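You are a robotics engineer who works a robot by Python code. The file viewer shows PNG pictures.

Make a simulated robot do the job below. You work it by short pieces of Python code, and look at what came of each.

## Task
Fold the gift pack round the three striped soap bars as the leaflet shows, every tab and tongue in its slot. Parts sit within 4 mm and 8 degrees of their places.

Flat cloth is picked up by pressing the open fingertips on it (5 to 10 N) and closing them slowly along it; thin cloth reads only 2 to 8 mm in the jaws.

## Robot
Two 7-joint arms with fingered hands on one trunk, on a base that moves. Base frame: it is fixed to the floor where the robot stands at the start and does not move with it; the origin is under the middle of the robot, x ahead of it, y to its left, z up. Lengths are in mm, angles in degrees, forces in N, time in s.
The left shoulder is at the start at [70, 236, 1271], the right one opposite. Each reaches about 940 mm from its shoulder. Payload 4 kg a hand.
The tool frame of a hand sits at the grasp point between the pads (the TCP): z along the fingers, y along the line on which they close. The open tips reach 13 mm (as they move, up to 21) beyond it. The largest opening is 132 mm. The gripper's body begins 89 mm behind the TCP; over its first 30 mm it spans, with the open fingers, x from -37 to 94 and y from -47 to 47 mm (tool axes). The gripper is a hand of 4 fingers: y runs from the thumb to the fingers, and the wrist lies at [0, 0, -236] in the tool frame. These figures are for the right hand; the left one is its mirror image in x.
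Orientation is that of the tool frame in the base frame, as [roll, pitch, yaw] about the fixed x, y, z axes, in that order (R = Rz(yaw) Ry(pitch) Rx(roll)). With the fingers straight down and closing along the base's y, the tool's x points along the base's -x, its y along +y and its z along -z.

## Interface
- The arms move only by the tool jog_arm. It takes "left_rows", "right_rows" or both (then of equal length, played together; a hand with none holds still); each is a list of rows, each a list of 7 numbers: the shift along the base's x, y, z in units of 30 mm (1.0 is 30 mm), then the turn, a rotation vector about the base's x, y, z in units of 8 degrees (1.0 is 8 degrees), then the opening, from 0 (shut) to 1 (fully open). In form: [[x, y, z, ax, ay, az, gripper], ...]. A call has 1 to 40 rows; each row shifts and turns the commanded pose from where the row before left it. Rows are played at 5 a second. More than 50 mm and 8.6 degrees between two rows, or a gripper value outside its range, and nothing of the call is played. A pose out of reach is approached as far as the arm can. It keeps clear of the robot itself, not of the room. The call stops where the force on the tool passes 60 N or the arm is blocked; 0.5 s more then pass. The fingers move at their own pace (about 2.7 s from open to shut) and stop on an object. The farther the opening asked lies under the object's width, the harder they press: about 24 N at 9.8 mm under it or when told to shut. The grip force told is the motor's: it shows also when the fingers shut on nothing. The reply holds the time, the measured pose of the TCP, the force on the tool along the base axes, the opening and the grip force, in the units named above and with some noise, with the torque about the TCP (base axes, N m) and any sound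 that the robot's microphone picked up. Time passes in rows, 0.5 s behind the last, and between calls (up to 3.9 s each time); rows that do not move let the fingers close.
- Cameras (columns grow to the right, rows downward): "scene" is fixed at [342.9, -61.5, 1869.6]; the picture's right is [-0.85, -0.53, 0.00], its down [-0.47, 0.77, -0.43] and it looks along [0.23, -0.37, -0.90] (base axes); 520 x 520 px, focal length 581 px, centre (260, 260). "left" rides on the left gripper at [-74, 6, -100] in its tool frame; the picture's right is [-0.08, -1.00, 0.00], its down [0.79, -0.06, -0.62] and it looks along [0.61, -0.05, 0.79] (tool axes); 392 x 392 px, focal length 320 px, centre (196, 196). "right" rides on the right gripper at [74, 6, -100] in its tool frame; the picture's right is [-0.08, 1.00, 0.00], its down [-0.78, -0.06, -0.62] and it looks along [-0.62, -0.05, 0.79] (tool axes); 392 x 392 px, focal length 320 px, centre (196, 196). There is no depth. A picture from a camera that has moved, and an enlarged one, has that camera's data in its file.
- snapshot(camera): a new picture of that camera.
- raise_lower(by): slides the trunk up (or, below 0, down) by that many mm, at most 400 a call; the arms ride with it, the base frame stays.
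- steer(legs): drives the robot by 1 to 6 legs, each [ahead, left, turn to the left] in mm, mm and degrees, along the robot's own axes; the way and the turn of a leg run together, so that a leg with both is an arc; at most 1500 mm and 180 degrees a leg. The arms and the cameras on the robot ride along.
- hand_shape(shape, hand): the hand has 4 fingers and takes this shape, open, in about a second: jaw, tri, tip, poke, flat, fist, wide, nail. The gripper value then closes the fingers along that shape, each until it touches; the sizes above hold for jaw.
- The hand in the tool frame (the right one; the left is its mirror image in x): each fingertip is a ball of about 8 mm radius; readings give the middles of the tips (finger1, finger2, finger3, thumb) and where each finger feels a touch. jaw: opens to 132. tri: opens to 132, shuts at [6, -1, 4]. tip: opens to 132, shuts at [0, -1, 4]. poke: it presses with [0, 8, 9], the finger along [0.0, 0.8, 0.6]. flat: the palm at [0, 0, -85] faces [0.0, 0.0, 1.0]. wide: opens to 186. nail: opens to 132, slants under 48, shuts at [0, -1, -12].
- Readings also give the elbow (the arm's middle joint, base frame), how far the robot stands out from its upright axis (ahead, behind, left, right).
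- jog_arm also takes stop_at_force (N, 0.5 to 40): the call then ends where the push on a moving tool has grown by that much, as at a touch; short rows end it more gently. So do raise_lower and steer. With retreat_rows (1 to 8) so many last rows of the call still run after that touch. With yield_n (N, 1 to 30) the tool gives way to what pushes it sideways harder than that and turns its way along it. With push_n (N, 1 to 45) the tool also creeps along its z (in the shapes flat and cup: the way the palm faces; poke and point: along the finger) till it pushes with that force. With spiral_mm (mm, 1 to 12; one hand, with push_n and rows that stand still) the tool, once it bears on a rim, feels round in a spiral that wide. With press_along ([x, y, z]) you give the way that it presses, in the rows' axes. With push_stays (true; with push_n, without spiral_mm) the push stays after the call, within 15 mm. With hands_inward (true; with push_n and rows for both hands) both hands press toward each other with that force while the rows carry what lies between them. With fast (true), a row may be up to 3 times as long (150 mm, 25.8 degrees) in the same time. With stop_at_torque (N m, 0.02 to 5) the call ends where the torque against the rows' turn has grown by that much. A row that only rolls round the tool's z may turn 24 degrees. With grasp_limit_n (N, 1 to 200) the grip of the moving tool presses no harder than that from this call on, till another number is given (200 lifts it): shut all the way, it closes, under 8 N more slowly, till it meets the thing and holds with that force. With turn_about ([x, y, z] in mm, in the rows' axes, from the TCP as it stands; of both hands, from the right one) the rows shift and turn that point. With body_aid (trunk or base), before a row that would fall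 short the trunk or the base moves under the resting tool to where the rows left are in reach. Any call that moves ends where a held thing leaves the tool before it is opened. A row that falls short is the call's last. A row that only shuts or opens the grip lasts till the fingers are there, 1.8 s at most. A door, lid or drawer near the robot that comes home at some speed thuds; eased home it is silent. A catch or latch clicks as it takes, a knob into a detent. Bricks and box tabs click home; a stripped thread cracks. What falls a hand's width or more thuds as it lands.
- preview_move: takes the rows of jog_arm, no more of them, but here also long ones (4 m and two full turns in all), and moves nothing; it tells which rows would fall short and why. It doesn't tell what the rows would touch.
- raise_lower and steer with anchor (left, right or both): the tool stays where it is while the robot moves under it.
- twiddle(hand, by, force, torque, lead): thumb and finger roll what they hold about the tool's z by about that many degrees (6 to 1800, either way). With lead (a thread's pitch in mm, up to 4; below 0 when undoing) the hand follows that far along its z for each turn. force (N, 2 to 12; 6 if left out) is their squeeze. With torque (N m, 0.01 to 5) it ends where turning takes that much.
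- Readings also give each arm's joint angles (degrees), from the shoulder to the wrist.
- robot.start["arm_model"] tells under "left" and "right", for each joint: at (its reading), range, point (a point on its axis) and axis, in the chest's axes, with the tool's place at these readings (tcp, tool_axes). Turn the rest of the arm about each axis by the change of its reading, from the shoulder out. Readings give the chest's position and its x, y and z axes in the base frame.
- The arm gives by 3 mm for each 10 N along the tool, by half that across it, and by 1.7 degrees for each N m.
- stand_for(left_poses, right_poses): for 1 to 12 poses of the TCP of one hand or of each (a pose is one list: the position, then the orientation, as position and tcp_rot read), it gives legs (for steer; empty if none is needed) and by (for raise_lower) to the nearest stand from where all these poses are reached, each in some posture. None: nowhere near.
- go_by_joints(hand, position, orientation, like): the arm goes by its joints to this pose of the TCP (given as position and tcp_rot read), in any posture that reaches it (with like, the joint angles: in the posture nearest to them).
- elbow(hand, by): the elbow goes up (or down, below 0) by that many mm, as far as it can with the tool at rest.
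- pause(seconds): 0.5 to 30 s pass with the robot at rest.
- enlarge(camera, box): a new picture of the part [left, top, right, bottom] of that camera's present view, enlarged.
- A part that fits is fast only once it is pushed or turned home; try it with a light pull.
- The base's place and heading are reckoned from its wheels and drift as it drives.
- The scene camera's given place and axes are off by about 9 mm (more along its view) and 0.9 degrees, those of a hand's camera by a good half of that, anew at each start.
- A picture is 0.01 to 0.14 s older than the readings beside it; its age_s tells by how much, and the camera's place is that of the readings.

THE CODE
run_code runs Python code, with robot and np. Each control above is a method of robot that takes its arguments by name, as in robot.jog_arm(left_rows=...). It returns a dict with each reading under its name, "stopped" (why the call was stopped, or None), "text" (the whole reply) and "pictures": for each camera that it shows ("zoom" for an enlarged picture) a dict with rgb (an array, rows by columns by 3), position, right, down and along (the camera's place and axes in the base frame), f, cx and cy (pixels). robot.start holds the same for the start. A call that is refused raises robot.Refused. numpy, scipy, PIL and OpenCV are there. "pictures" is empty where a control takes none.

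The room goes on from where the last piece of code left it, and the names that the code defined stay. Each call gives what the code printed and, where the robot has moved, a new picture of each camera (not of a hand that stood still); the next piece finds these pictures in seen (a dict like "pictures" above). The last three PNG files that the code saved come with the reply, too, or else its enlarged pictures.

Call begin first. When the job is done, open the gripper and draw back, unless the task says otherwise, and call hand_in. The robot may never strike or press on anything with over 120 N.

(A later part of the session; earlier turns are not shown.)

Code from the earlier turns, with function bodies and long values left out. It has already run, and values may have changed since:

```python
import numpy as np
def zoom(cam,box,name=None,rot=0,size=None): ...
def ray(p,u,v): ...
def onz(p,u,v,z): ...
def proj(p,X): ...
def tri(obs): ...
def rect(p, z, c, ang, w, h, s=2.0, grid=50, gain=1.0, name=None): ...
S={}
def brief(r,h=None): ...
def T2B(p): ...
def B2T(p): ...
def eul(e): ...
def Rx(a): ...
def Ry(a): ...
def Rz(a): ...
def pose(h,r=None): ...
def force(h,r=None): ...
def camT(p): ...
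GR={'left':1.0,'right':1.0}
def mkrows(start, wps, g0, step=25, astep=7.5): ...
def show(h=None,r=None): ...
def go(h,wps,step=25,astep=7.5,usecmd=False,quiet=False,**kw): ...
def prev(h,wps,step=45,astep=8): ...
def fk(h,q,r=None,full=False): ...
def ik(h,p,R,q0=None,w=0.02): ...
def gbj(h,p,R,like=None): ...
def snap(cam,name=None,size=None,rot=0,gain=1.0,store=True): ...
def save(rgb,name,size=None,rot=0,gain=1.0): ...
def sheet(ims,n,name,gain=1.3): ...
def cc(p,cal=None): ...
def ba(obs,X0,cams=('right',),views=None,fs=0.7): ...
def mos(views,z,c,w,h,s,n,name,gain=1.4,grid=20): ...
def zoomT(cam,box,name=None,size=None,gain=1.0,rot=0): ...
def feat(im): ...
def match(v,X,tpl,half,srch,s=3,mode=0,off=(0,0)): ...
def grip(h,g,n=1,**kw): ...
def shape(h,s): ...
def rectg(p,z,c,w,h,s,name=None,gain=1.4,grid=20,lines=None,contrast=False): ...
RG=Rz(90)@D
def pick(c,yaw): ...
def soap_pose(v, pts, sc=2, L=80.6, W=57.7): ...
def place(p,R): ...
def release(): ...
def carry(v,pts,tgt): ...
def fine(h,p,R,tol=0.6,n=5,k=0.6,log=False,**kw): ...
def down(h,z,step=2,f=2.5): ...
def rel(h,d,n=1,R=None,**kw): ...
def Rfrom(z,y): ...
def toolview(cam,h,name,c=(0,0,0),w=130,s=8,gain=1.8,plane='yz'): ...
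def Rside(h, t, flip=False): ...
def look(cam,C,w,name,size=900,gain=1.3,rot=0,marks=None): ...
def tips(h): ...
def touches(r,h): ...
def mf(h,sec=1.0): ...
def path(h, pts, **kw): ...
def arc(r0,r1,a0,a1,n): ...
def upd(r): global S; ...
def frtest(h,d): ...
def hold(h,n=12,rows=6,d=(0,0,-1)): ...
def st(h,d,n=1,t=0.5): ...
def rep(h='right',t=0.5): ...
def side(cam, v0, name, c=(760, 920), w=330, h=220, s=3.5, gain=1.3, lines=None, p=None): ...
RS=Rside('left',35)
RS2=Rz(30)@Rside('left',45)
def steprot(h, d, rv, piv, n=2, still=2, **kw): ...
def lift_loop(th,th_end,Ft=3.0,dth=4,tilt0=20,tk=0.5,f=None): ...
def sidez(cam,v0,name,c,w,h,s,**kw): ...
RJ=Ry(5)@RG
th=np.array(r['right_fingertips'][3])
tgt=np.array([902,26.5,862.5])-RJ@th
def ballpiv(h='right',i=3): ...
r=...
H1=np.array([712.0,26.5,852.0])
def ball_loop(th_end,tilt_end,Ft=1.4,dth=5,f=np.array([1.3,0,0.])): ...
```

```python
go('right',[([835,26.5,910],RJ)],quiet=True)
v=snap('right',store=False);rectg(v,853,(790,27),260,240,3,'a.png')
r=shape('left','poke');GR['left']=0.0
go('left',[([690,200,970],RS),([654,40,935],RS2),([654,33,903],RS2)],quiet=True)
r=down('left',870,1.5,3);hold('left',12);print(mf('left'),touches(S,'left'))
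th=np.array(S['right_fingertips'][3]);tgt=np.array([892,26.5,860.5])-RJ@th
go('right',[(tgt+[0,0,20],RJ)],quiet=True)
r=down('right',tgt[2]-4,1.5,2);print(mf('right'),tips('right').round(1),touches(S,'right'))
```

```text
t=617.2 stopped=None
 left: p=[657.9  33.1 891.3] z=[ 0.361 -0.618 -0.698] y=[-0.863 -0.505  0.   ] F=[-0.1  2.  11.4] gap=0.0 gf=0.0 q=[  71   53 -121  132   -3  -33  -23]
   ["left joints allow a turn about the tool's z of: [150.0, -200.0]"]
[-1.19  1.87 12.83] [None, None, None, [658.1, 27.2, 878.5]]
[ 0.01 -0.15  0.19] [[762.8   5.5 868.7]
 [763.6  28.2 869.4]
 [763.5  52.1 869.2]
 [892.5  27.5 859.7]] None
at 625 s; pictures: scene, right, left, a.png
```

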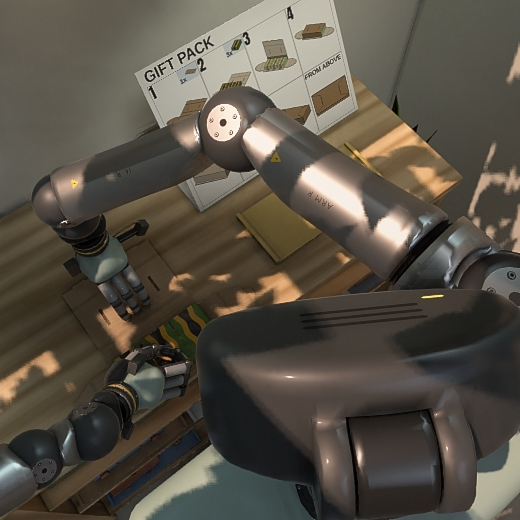

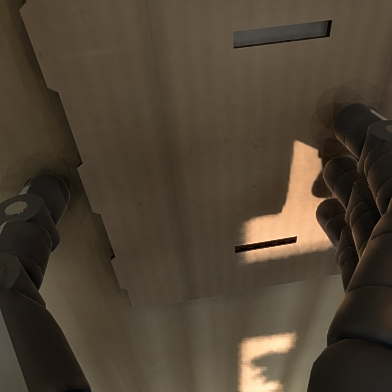

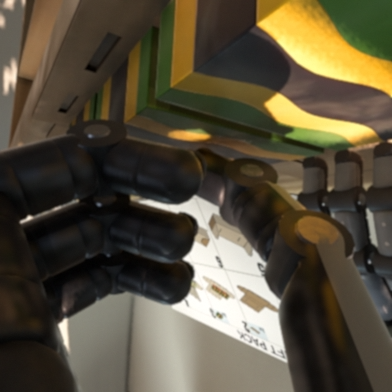

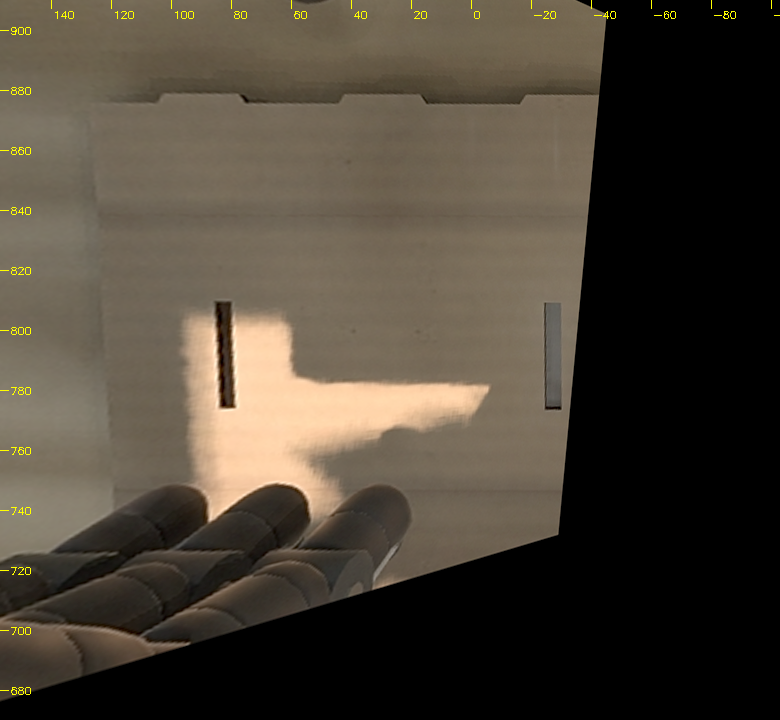

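```python
H1=np.array([708.5,26.5,852.0])
rel('right',[-5,0,0.3],3)
for i in range(10):
    f=st('right',[-1,0,0]);print('   ',tips('right')[3].round(1))
    if f[0]>3.0: break
def ball_loop(th_end,tilt_end,Ft=3.2,dth=4,f=np.array([3.2,0,0.]),bias=0.3):
    while True:
        c=tips('right')[3]-H1;th=np.degrees(np.arctan2(c[2],c[0]));rr=np.hypot(c[0],c[2])
        if th>th_end-dth/2: return True,f
        a=np.radians(th);Fr=f@np.array([np.cos(a),0,np.sin(a)])
        dr=np.clip((Fr-Ft)*0.7,-2.5,1.0)-bias
        d=arc(rr,rr+dr,th,th+dth,1)[0]
        tl=np.degrees(np.arcsin(-pose('right')[1][0,2]));db=(tilt_end-tl)*dth/max(dth,th_end-th)
        r,f=steprot('right',d,[0,db,0],ballpiv(),n=3)
        tc=touches(r,'right')
        if r['stopped'] or 'reach' in r['text']: show('right',r);return False,f
        if not tc or not tc[3]: print('no touch',th,f.round(1));return False,f
        dd=np.array(tc[3])-H1;a=np.arctan2(dd[2],dd[0]);er=np.array([np.cos(a),0,np.sin(a)]);et=np.array([-np.sin(a),0,np.cos(a)])
        n=np.array(tc[3])-tips('right')[3]
        print(f"r={np.hypot(dd[0],dd[2]):.1f} ang={np.degrees(a):.1f} Fr={f@er:.2f} Ft={-f@et:.2f} tilt={tl:.0f} n={n.round(1)}",force('left').round(1))
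if f[0]>2:
    ok,f=ball_loop(18,18,f=f,dth=3)
    if ok: ok,f=ball_loop(45,15,f=f,Ft=2.8,bias=0.6)
```

```text
[823.   28.2 868.5] [-0.27  0.37  0.36] None | other [-0.2  1.1 13.1]
    [887.8  27.5 859.3]
[822.3  27.1 869.3] [-0.    0.18 -0.16] None | other [ 0.   1.6 13.8]
    [887.2  26.5 860.1]
[821.5  26.7 870.3] [-0.05 -0.09  0.04] None | other [-1.7  0.9 11.2]
    [886.4  26.1 861.1]
[820.9  27.3 869.2] [-0.06  0.03 -0.12] None | other [-0.8 -0.8 12.3]
    [885.7  26.7 860. ]
[818.6  27.  869.9] [ 0.02 -0.18 -0.1 ] [None, None, None, [874.1, 27.2, 860.6]] | other [-0.8  1.2 11.6]
    [883.5  26.4 860.7]
[818.9  27.8 869.3] [0.86 0.21 0.11] [None, None, None, [875.8, 27.1, 859.9]] | other [-0.8  0.3 10.4]
    [884.5  27.8 860.4]
[817.5  26.2 867.7] [2.1  0.15 0.23] [None, None, None, [876.7, 26.2, 857.9]] | other [-0.2  0.4 13.1]
    [883.1  26.5 858.3]
[817.7  25.9 868.8] [2.86 0.36 0.35] [None, None, None, [876.1, 25.7, 858.5]] | other [-1.2  0.2 13.3]
    [883.1  25.8 860.1]
[817.1  25.4 869.1] [4.41 0.6  0.1 ] [None, None, None, [875.3, 25.7, 860.6]] | other [-0.6  0.1 13.1]
    [882.3  24.7 860.9]
r=167.5 ang=5.9 Fr=4.31 Ft=0.41 tilt=5 n=[-8.2  0.3 -1. ] [-0.4  2.  14. ]
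r=166.9 ang=8.5 Fr=3.91 Ft=0.17 tilt=8 n=[-7.4 -0.4 -1.3] [-1.5  1.4 11.2]
r=168.1 ang=11.5 Fr=3.75 Ft=0.23 tilt=10 n=[-7.3  0.9 -1.1] [-1.4  1.  10.7]
r=166.6 ang=15.1 Fr=2.07 Ft=0.62 tilt=13 n=[-6.9  0.4 -1.1] [-0.7  1.  13.3]
r=165.2 ang=18.1 Fr=2.57 Ft=0.17 tilt=15 n=[-9.3  0.3 -2.4] [ 0.2  2.7 14. ]
r=166.3 ang=23.1 Fr=2.97 Ft=0.50 tilt=18 n=[-8.5 -0.2 -0.5] [-1.1  0.6 11.7]
r=166.3 ang=26.9 Fr=3.25 Ft=0.76 tilt=18 n=[-7.8  0.3 -0.9] [-0.5 -1.6 11.4]
r=164.7 ang=30.3 Fr=2.71 Ft=0.66 tilt=17 n=[-7.4 -0.2 -0.5] [-0.5  0.1 10.8]
r=164.9 ang=35.5 Fr=2.61 Ft=0.95 tilt=17 n=[-8.4  1.   0.6] [-1.   0.1  9.9]
r=164.9 ang=40.2 Fr=2.30 Ft=1.19 tilt=16 n=[-8.4 -0.5  2.3] [ 0.4 -0.3 12.8]
r=163.7 ang=44.4 Fr=2.10 Ft=0.70 tilt=16 n=[-8.7  0.5  1.5] [-0.2  0.8 12.8]
r=163.7 ang=48.2 Fr=1.42 Ft=1.01 tilt=15 n=[-8.8  0.5  1. ] [ 0.   0.2 11.6]
at 650 s; pictures: scene, right
```

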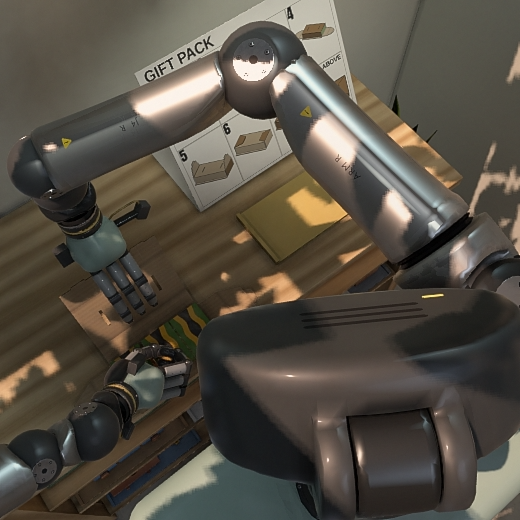

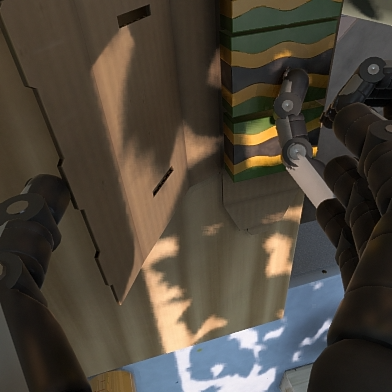

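```python
ok,f=ball_loop(72,15,f=f,Ft=2.0,bias=1.0)
v=snap('right','a.png',784,gain=1.4,store=False)
```

```text
r=162.5 ang=53.0 Fr=0.94 Ft=1.13 tilt=15 n=[-7.7 -0.2  0.5] [ 0.  -0.4 10.9]
r=161.0 ang=56.9 Fr=0.72 Ft=0.88 tilt=15 n=[-8.4 -1.   2. ] [-0.7 -0.6 10.7]
r=159.8 ang=61.3 Fr=0.92 Ft=0.76 tilt=15 n=[-8.  -0.1  4.2] [-1.2  0.1 12.5]
r=158.0 ang=65.5 Fr=0.72 Ft=0.69 tilt=15 n=[-9.2 -0.4  2.8] [-2.  -0.4 11.5]
r=157.5 ang=69.3 Fr=0.33 Ft=0.79 tilt=15 n=[-9.5 -0.2  2.2] [-1.5 -0.1 11.9]
r=155.3 ang=73.5 Fr=-0.06 Ft=0.74 tilt=15 n=[-9.1  0.7  1.1] [-0.3 -0.2 12.8]
at 657 s; pictures: scene, right, a.png
```

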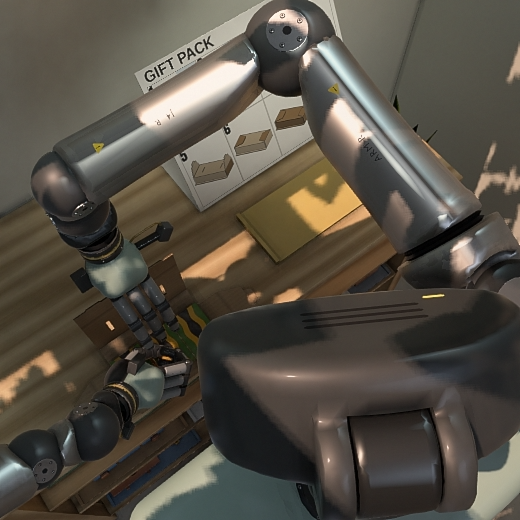

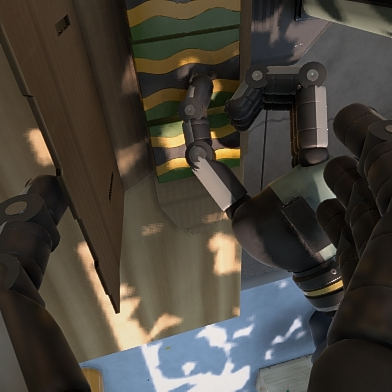

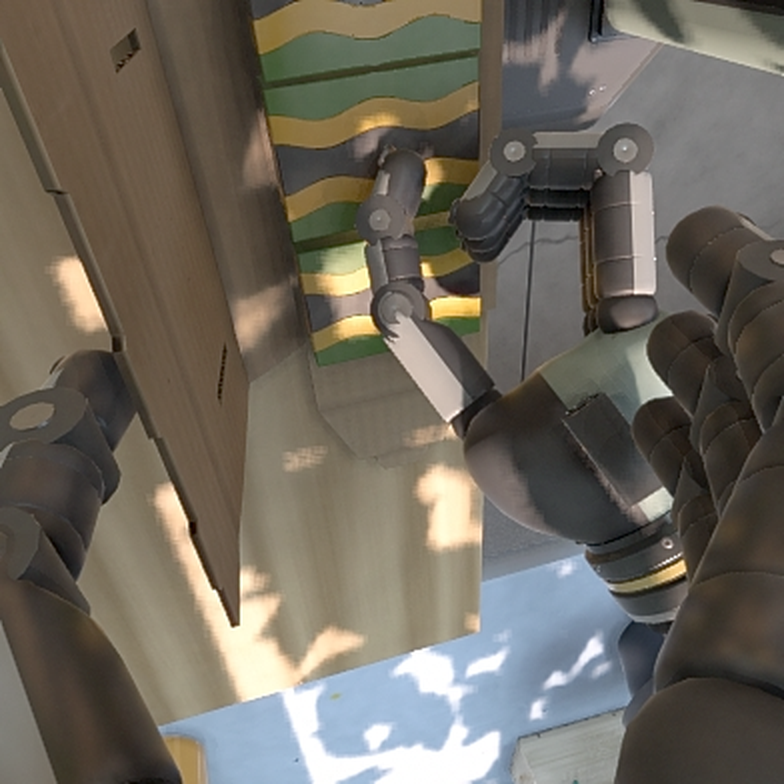

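```python
for k in range(3):
    r,f=steprot('right',[0,0,-5],[0,0,0],ballpiv(),n=2);print(tips('right')[3].round(1),f.round(2),touches(r,'right'))
rel('left',[0,0,10],2);rel('left',[-10,30,25],2)
go('left',[([650,200,950],RS),([720,320,950],Rside('left',45))],quiet=True);shape('left','jaw')
print(mf('right',2),touches(S,'right'))
side('left',120.5,'a.png',c=(730,940),w=300,h=230,s=4)
```

```text
[759.3  27.6 994.8] [ 1.15 -0.41  0.4 ] [None, None, None, [750.3, 27.8, 995.8]]
[760.6  27.3 988.7] [ 0.65 -0.23  0.21] [None, None, None, [751.8, 27.0, 991.1]]
[760.5  28.2 985. ] [ 0.76 -0.22  0.32] [None, None, None, [751.1, 27.4, 986.1]]
[ 0.95 -0.09  0.34] [None, None, None, [752.1, 27.9, 986.3]]
at 668 s; pictures: scene, right, left, a.png
```

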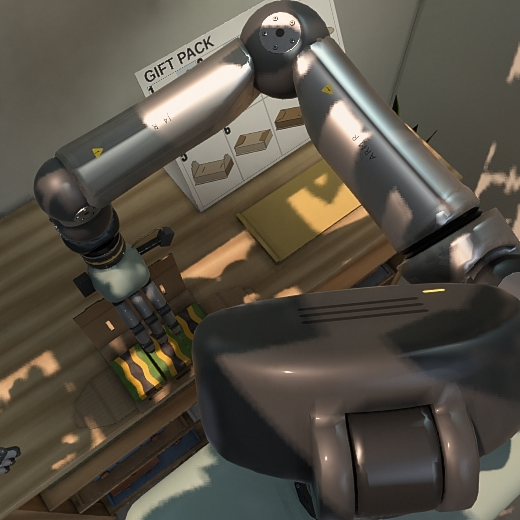

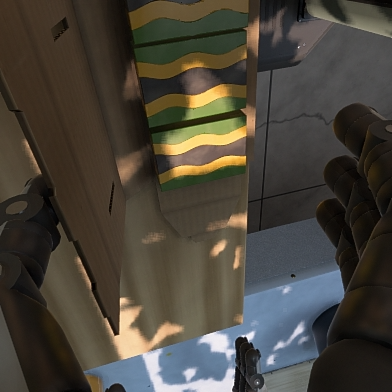

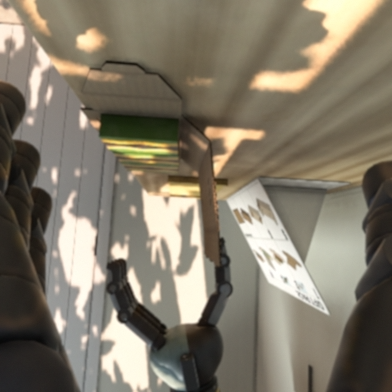

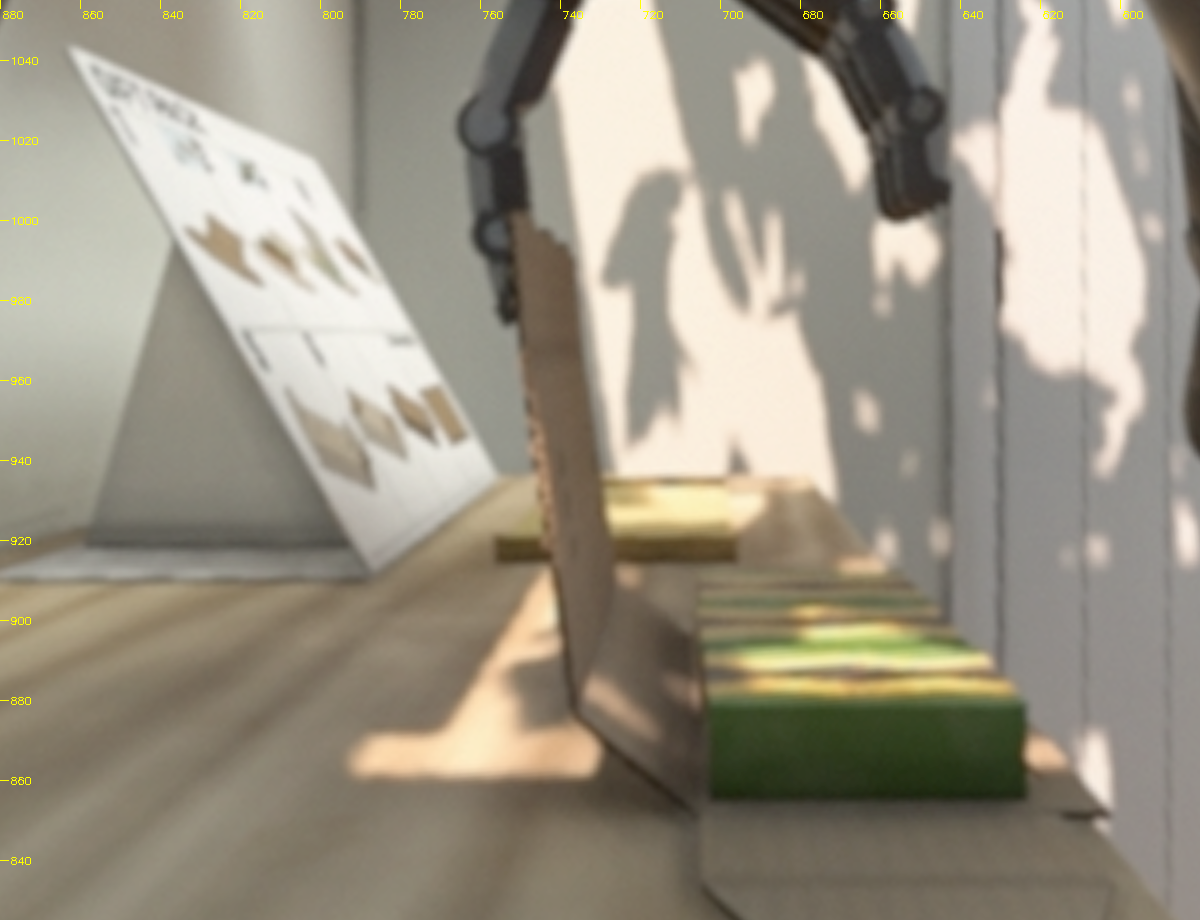

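```python
H1=np.array([706.5,26.5,852.0])
for k in range(7):
    c=tips('right')[3]-H1;th=np.degrees(np.arctan2(c[2],c[0]));rr=np.hypot(c[0],c[2])
    r,f=steprot('right',arc(rr,rr+0.5,th,th-4,1)[0],[0,0,0],ballpiv(),n=3,still=4);print(round(th-4),tips('right')[3].round(1),f.round(2),touches(r,'right'))
    if not touches(r,'right'): break
side('left',120.5,'a.png',c=(730,940),w=300,h=230,s=4)
```

```text
64 [769.9  27.4 980. ] [0.8  0.02 0.01] [None, None, None, [762.4, 26.6, 982.3]]
60 [778.7  26.4 976.2] [ 0.78  0.08 -0.45] [None, None, None, [776.1, 26.8, 997.7]]
56 [786.   27.1 970.1] [0.59 0.08 0.09] [None, None, None, [782.3, 26.9, 995.6]]
52 [794.3  26.8 965.4] [0.54 0.01 0.21] [None, None, None, [791.5, 26.3, 990.8]]
48 [803.2  26.  958.9] [0.53 0.07 0.42] None
at 676 s; pictures: scene, right, a.png
```

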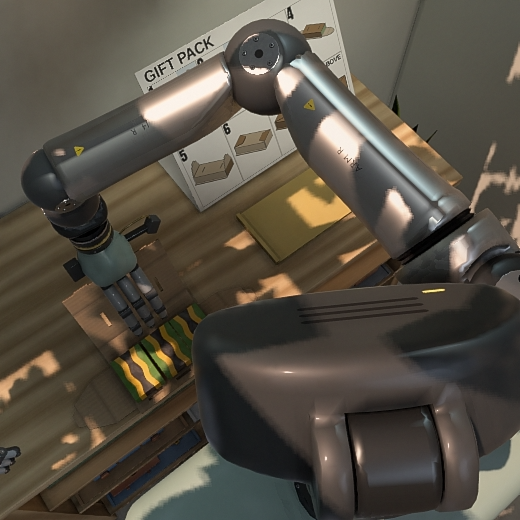

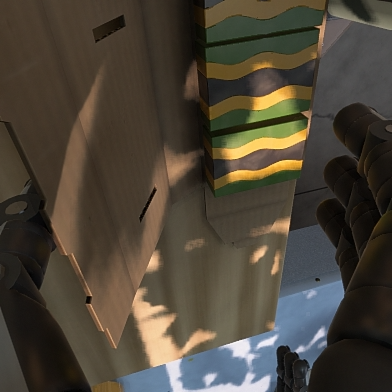

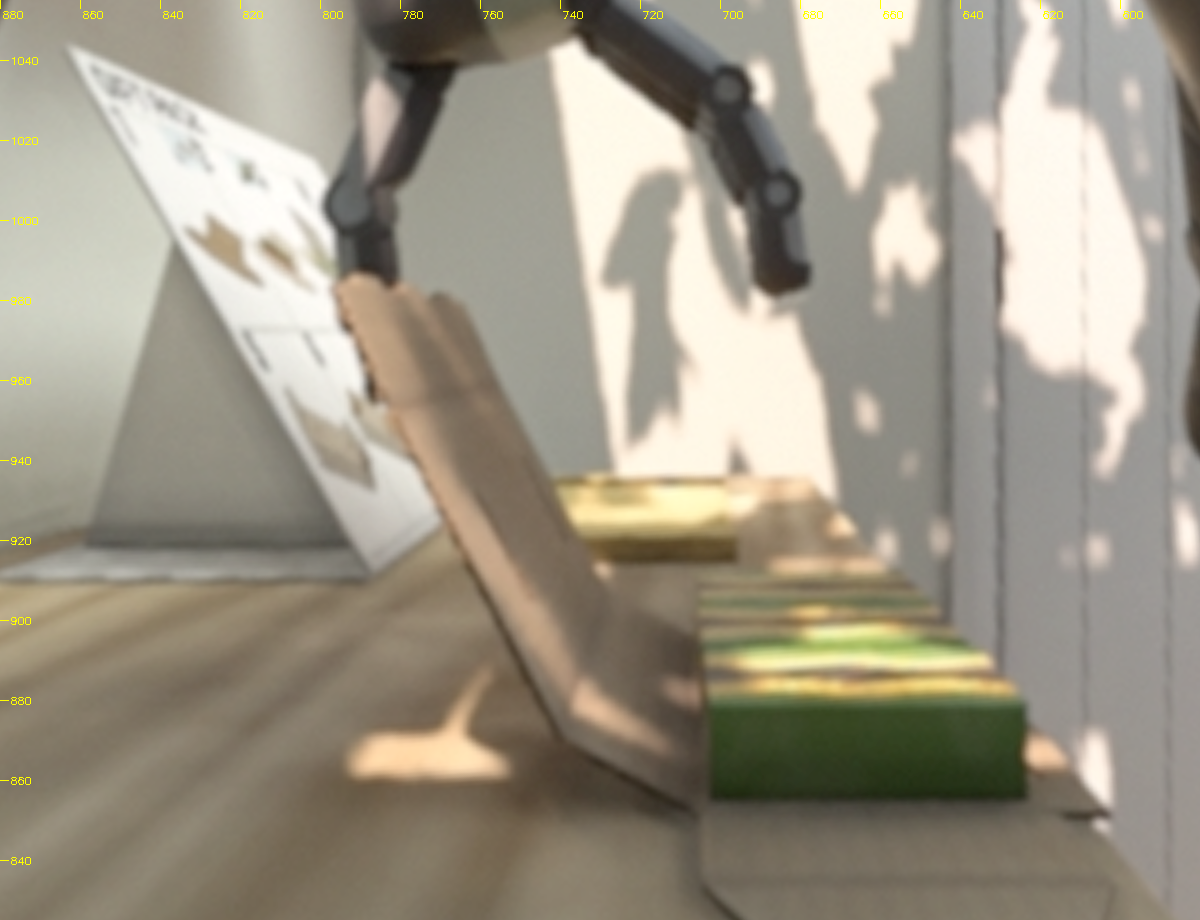

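```python
for k in range(5):
    c=tips('right')[3]-H1;th=np.degrees(np.arctan2(c[2],c[0]));rr=np.hypot(c[0],c[2])
    r,f=steprot('right',arc(rr,rr-0.5,th,th+4,1)[0],[0,-1.8,0],ballpiv(),n=2,still=0)
print(tips('right')[3].round(1),mf('right'),touches(S,'right'))
# close the jaw while the thumb stays where it is
T0=tips('right')[3].copy()
for g in (0.7,0.55,0.4,0.28,0.18):
    p,R=pose('right');ty=-(g*132/2+11)
    want=T0-R@np.array([0,ty,3.5]);d=want-p
    row=[float(x) for x in T2B(d)/2/30]+[0,0,0,g];upd(robot.jog_arm(right_rows=[row]*2+[[0,0,0,0,0,0,g]]));GR['right']=g
    print(g,tips('right')[[1,3]].round(1).tolist(),force('right').round(1),touches(S,'right'))
side('left',120.5,'a.png',c=(730,940),w=300,h=230,s=4)
sidez('left',26.5,'b.png',(750,990),100,80,9);
```

```text
[760.7  27.7 983. ] [0.47 0.13 0.04] [None, None, None, [754.6, 28.2, 1005.7]]
0.7 [[651.5, 29.0, 992.7], [760.5, 29.2, 981.7]] [0.2 0.2 0.9] [None, None, None, [752.0, 29.3, 983.2]]
0.55 [[675.1, 27.5, 991.5], [751.4, 28.4, 984.2]] [0.1 0.1 0.8] [None, None, None, [742.9, 27.3, 985.1]]
0.4 [[693.6, 27.0, 989.7], [758.9, 27.3, 983.3]] [0.9 0.2 0.1] [None, None, None, [750.6, 27.0, 985.2]]
0.28 [[713.6, 25.9, 988.7], [747.9, 25.7, 988.0]] [ 1.6 -0.8 -0.7] [None, None, None, [738.0, 26.4, 989.4]]
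0.18 [[727.2, 29.6, 989.5], [748.4, 29.2, 993.0]] [ 1.1  0.3 -0.7] [None, None, [736.8, 52.8, 989.2], [740.2, 30.0, 991.5]]
at 689 s; pictures: scene, right, a.png, b.png
```

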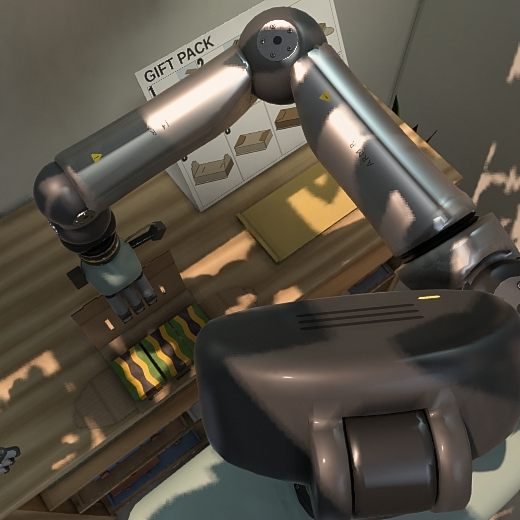

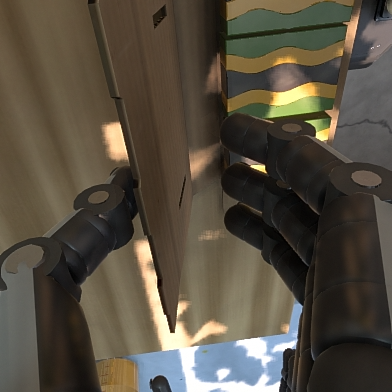

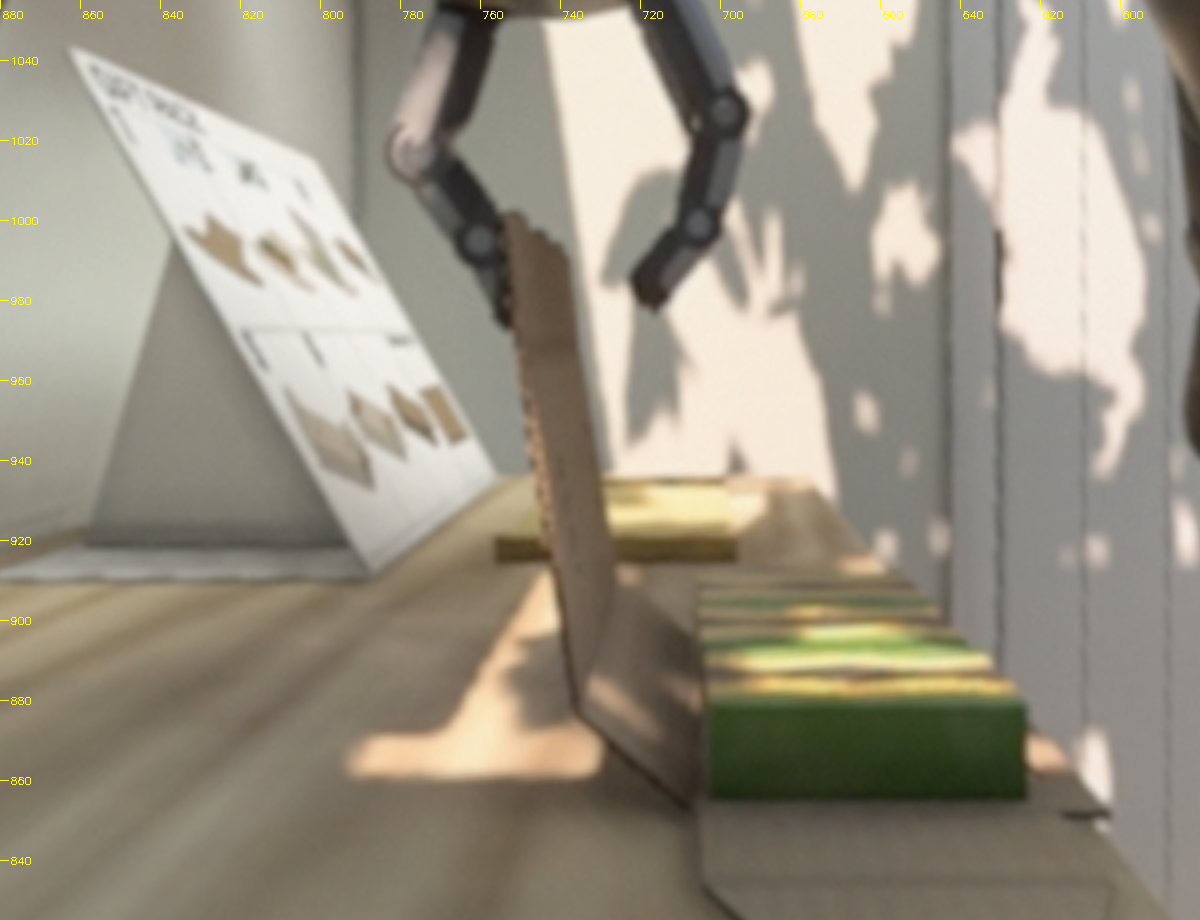

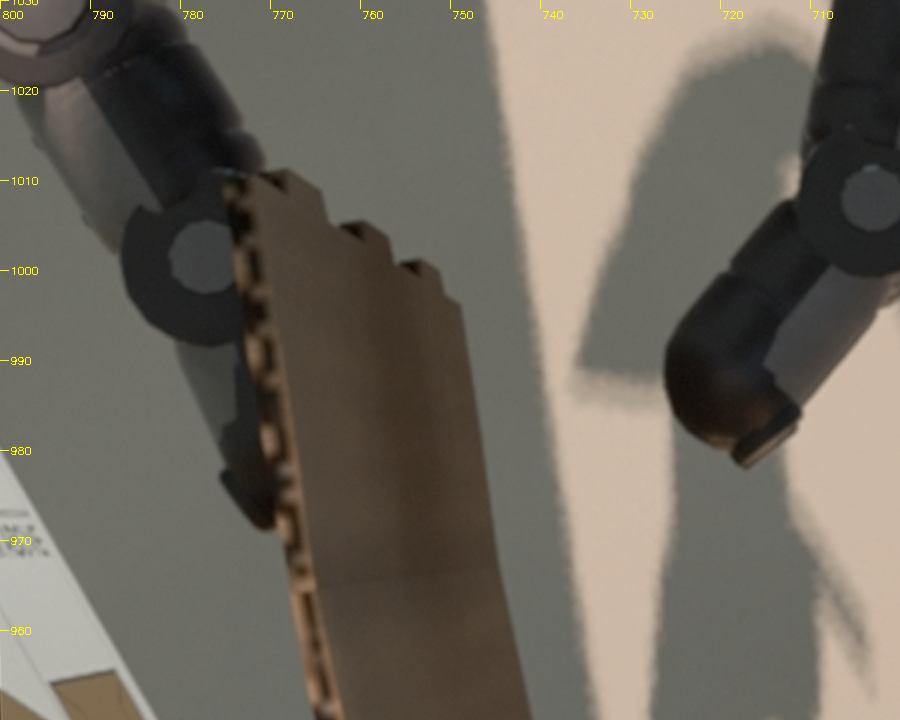

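```python
rel('right',[6,0,0],2)
r=grip('right',0.0,4,grasp_limit_n=12);print(mf('right',1.5),tips('right').round(1),touches(S,'right'),S['right_gripper_force'],S['right_finger_gap']);show('right')
side('left',120.5,'a.png',c=(730,940),w=300,h=230,s=4)
sidez('left',26.5,'b.png',(745,990),100,80,9);
```

```text
[ 0.51 -0.15 -0.01] [[742.2   6.6 986.6]
 [742.5  29.7 986.3]
 [741.3  53.4 986.8]
 [757.6  29.8 986.2]] [[747.6, 7.5, 985.8], [748.2, 30.3, 985.0], [747.5, 52.8, 986.5], [751.3, 30.1, 987.0]] 11.7 6.7
t=693.7 stopped=None
 right: p=[744.2  30.  989.8] z=[-0.105  0.002 -0.995] y=[-0.995 -0.     0.105] F=[0.6 0.1 0.5] gap=6.7 gf=11.7 q=[ 106    4 -111   93  -69   21   -2]
at 694 s; pictures: scene, right, a.png, b.png
```

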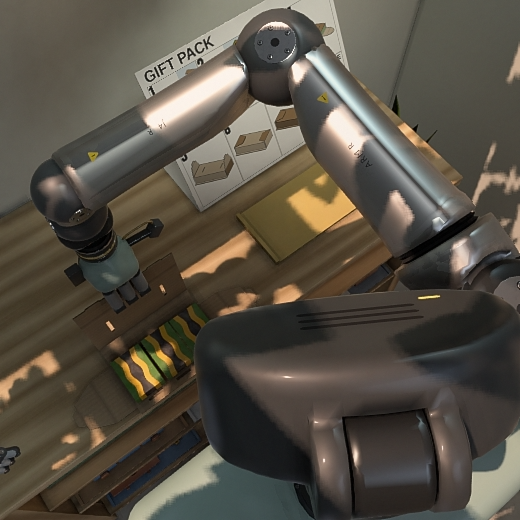

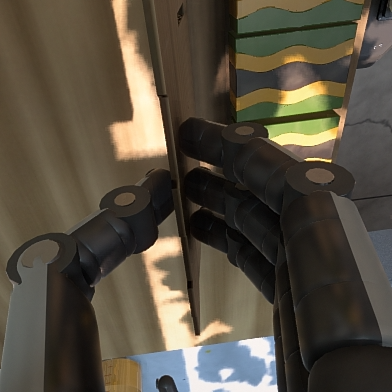

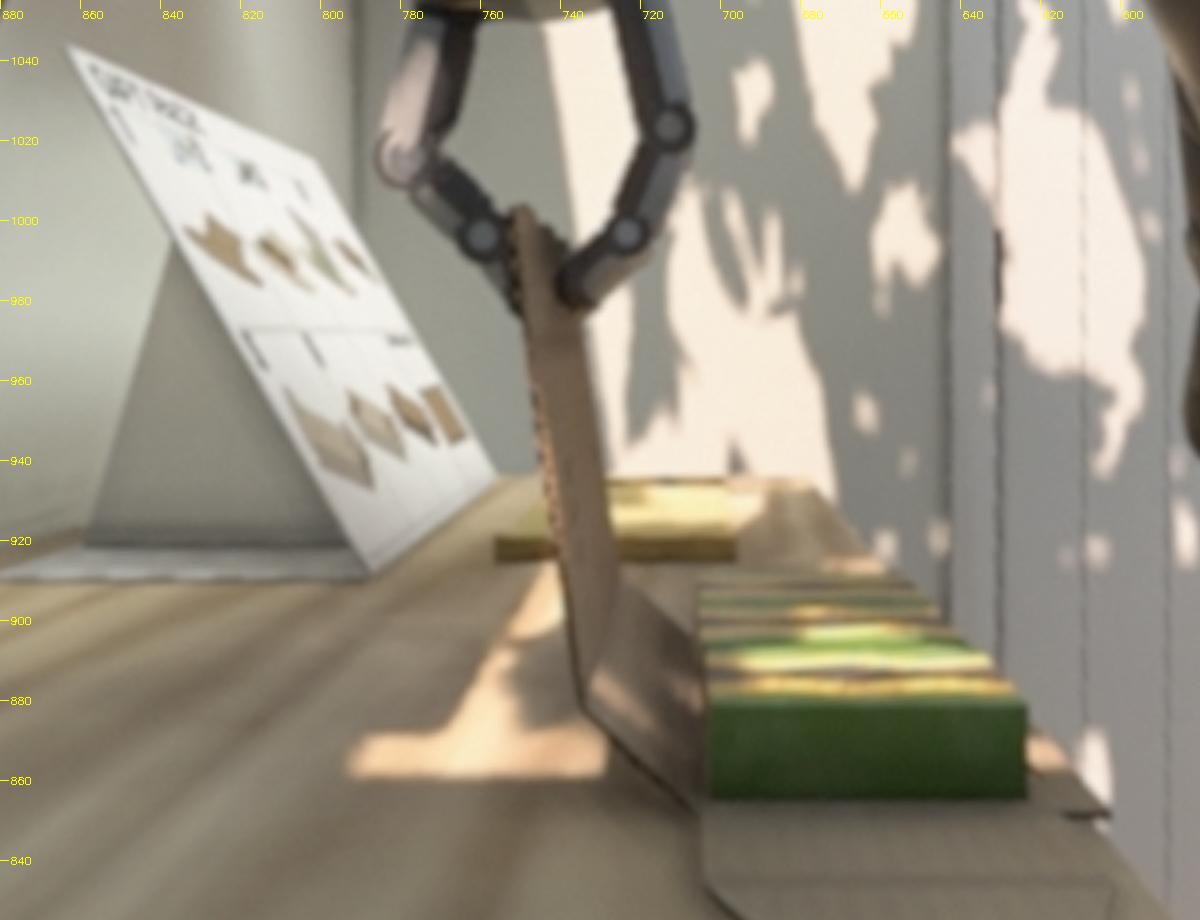

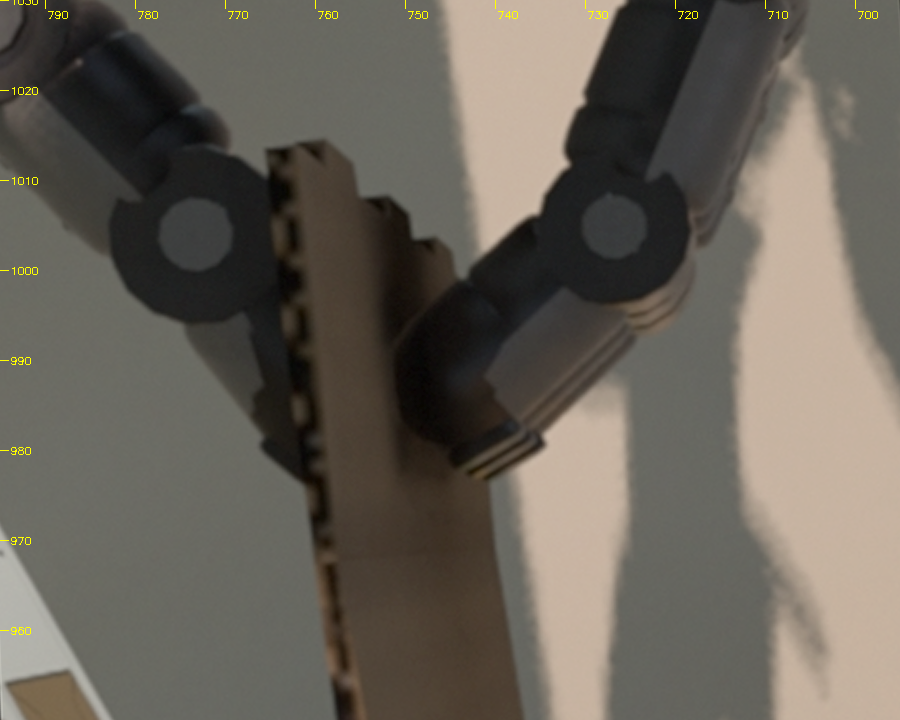

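```python
r=shape('left','poke');GR['left']=0.0
go('left',[([660,220,950],RS2),([648,97,915],RS2),([648,97,902],RS2)],quiet=True)
r=down('left',870,1.5,3);hold('left',12);print(mf('left'),touches(S,'left'),force('right').round(1))
def ee(a): return np.array([np.cos(np.radians(a)),0,np.sin(np.radians(a))])
def chainP(a1,a2,L=108): return H1+38*ee(a1)+L*ee(a1+a2)
def solve2(P,L=108):
    d=(np.array(P)-H1)[[0,2]];r=np.linalg.norm(d);c=np.clip((r*r-38**2-L*L)/(2*38*L),-1,1);a2=np.arccos(c)
    a1=np.arctan2(d[1],d[0])-np.arctan2(L*np.sin(a2),38+L*np.cos(a2));return np.degrees(a1),np.degrees(a2)
def pinchpt(h='right'):
    t=tips(h);return (t[1]*8.5+t[3]*7.5)/16
def moments(f,P,a1):
    F=-f;m=lambda H:((P-H)[0]*F[2]-(P-H)[2]*F[0])/1000
    return m(H1),m(H1+38*ee(a1))
a1,a2=solve2(pinchpt());print(a1,a2)
for k in range(5):
    b1,b2=a1+5,a2-1.5
    r,f=steprot('right',chainP(b1,b2)-chainP(a1,a2),[0,-(b1+b2-a1-a2),0],pinchpt()-pose('right')[0],n=2,still=4);a1,a2=b1,b2
    P=pinchpt();print(round(a1),round(a2),P.round(1),np.round(solve2(P)),f.round(2),np.round(moments(f,P,a1),3),r['right_moment'],force('left').round(1))
    if np.linalg.norm(f)>6: break
v=snap('right','a.png',784,gain=1.4,store=False)
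```

```text
t=702.6 stopped=None
 left: p=[650.4 100.5 890.2] z=[ 0.359 -0.615 -0.702] y=[-0.866 -0.5   -0.005] F=[ 1.8  0.9 13.1] gap=0.1 gf=0.0 q=[  70   67 -120  134   -5  -24  -31]
   ["left joints allow a turn about the tool's z of: [140.0, -200.0]"]
[ 1.13  1.18 13.14] [None, None, None, [650.5, 94.9, 877.1]] [ 0.3  0.7 -0.5]
48.027260337694266 32.43040407492138
53 31 [741.8  29.4 989. ] [51. 33.] [ 0.62  0.33 -1.26] [0.13  0.082] [-0.05, 0.04, -0.04] [-0.6  0.6 10.8]
58 29 [731.9  29.6 989.8] [52. 37.] [ 0.68  0.53 -0.45] [0.105 0.074] [0.01, 0.01, -0.03] [-0.5  2.4 12.1]
63 28 [723.   29.3 992.2] [58. 34.] [ 0.65 -0.23 -1.1 ] [0.109 0.068] [0.01, 0.01, -0.05] [-0.1  1.7 11.9]
68 26 [712.6  29.5 992.4] [61. 36.] [ 0.65 -0.52 -1.77] [0.102 0.054] [-0.01, 0.02, 0.01] [-1.2  0.9 11.7]
73 25 [703.3  29.1 994.5] [70. 28.] [ 0.52  0.49 -2.84] [0.066 0.015] [0.04, 0.02, -0.02] [-0.2  0.  11.6]
at 710 s; pictures: scene, right, left, a.png
```

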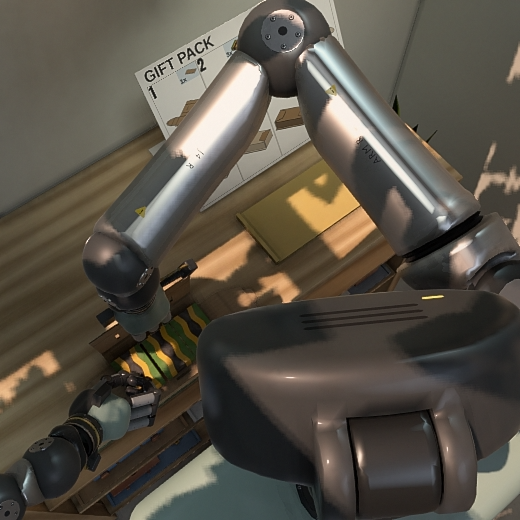

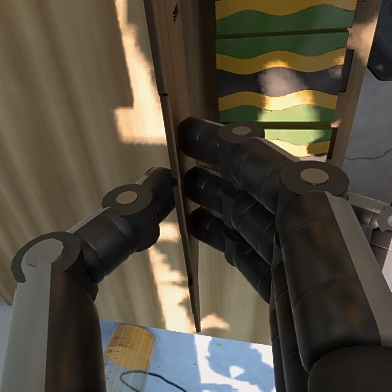

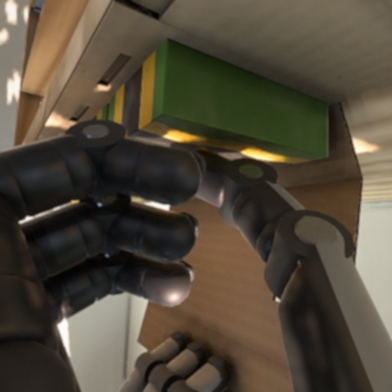

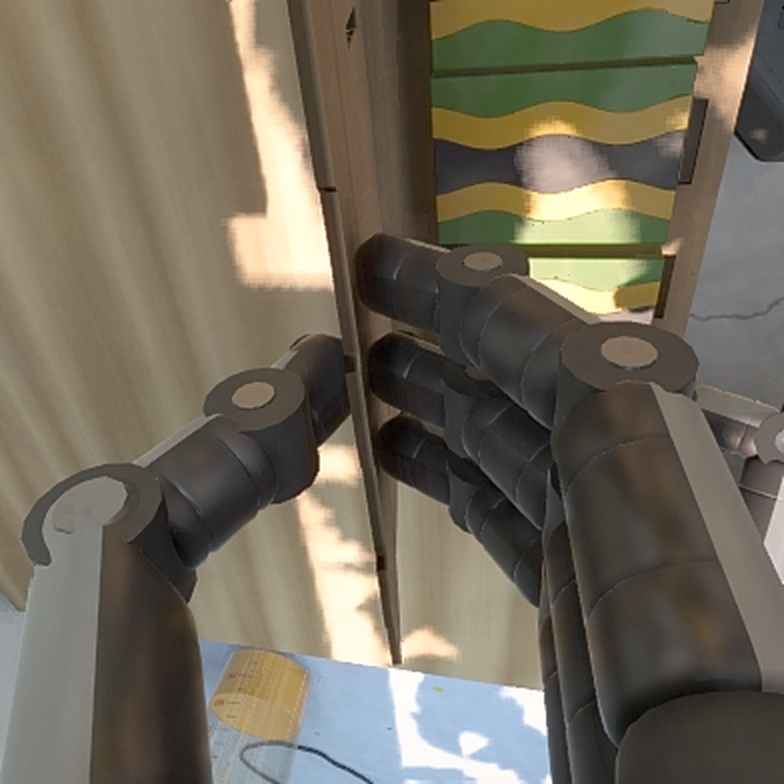

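```python
for k in range(4):
    b1,b2=a1+5,a2-1.0
    r,f=steprot('right',chainP(b1,b2)-chainP(a1,a2),[0,-(b1+b2-a1-a2),0],pinchpt()-pose('right')[0],n=2,still=4);a1,a2=b1,b2
    P=pinchpt();print(round(a1),round(a2),P.round(1),np.round(solve2(P)),f.round(2),np.round(moments(f,P,a1),3),r['right_moment'],force('left').round(1))
    if np.linalg.norm(f)>6: break
side('left',120.5,'a.png',c=(680,920),w=160,h=160,s=6)
```

```text
78 24 [693.6  29.4 993.5] [73. 30.] [ 0.84 -0.02 -2.11] [0.091 0.043] [0.05, -0.01, -0.03] [ 0.2 -0.3 11.6]
83 23 [681.9  29.8 992.7] [80. 27.] [ 0.94 -1.22 -1.82] [0.088 0.044] [-0.01, 0.05, -0.04] [-0.1  0.1 13.2]
88 22 [671.   30.3 990.2] [84. 28.] [ 1.27 -1.65 -1.8 ] [0.112 0.061] [0.02, 0.01, -0.04] [-0.6  2.  12.7]
93 21 [661.3  30.2 987.8] [89. 26.] [ 1.16 -0.38 -2.01] [0.067 0.027] [-0.02, -0.02, -0.01] [-0.6  1.7 13.2]
at 716 s; pictures: scene, right, a.png
```

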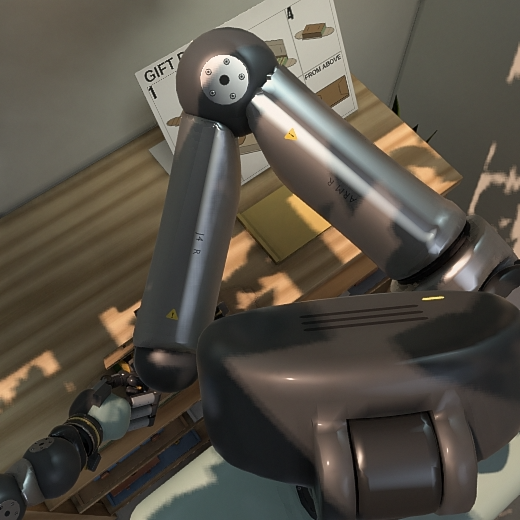

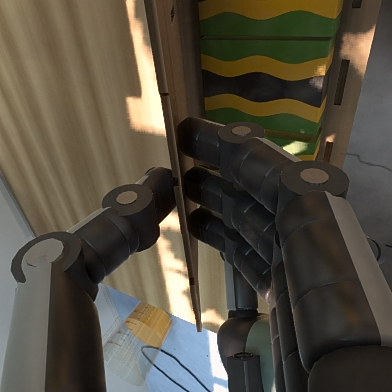

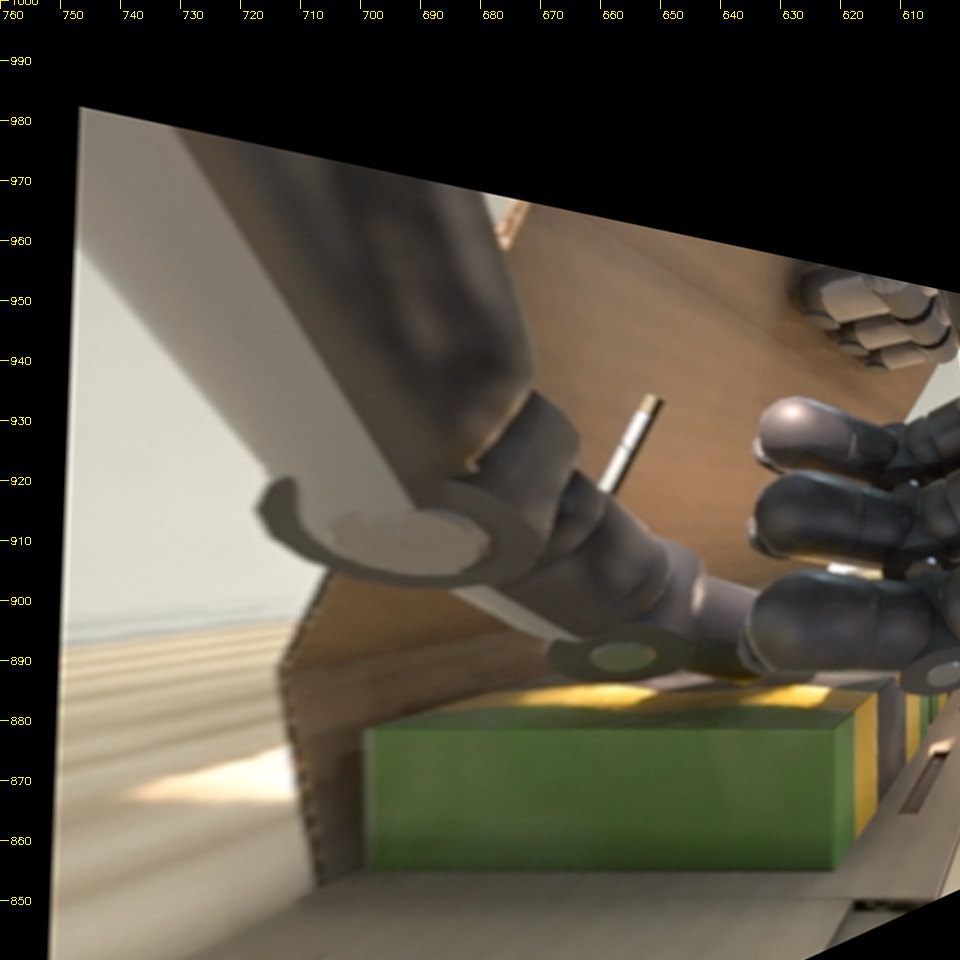

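```python
a1,a2=80,38
for k in range(3):
    b1,b2=a1+5,a2-3.7
    r,f=steprot('right',chainP(b1,b2)-chainP(a1,a2),[0,-(b1+b2-a1-a2),0],pinchpt()-pose('right')[0],n=2,still=4);a1,a2=b1,b2
    P=pinchpt();print(round(a1),round(a2),P.round(1),f.round(2),np.round(moments(f,P,a1),3),r['right_moment'],force('left').round(1))
    if np.linalg.norm(f)>7: break
side('left',120.5,'a.png',c=(680,920),w=160,h=160,s=6)
```

```text
85 34 [655.   30.4 985.6] [ 1.73  0.68 -2.52] [0.102 0.028] [0.02, 0.0, 0.01] [-0.1  0.7 13.4]
90 31 [649.6  30.  984.4] [ 2.05  2.02 -3.79] [ 0.056 -0.022] [-0.02, 0.01, -0.03] [ 1.1  0.9 12.1]
95 27 [644.6  28.9 983.2] [ 2.18  1.27 -3.24] [0.085 0.014] [0.0, 0.04, -0.01] [-0.5  0.6 11.7]
at 720 s; pictures: scene, right, a.png
```

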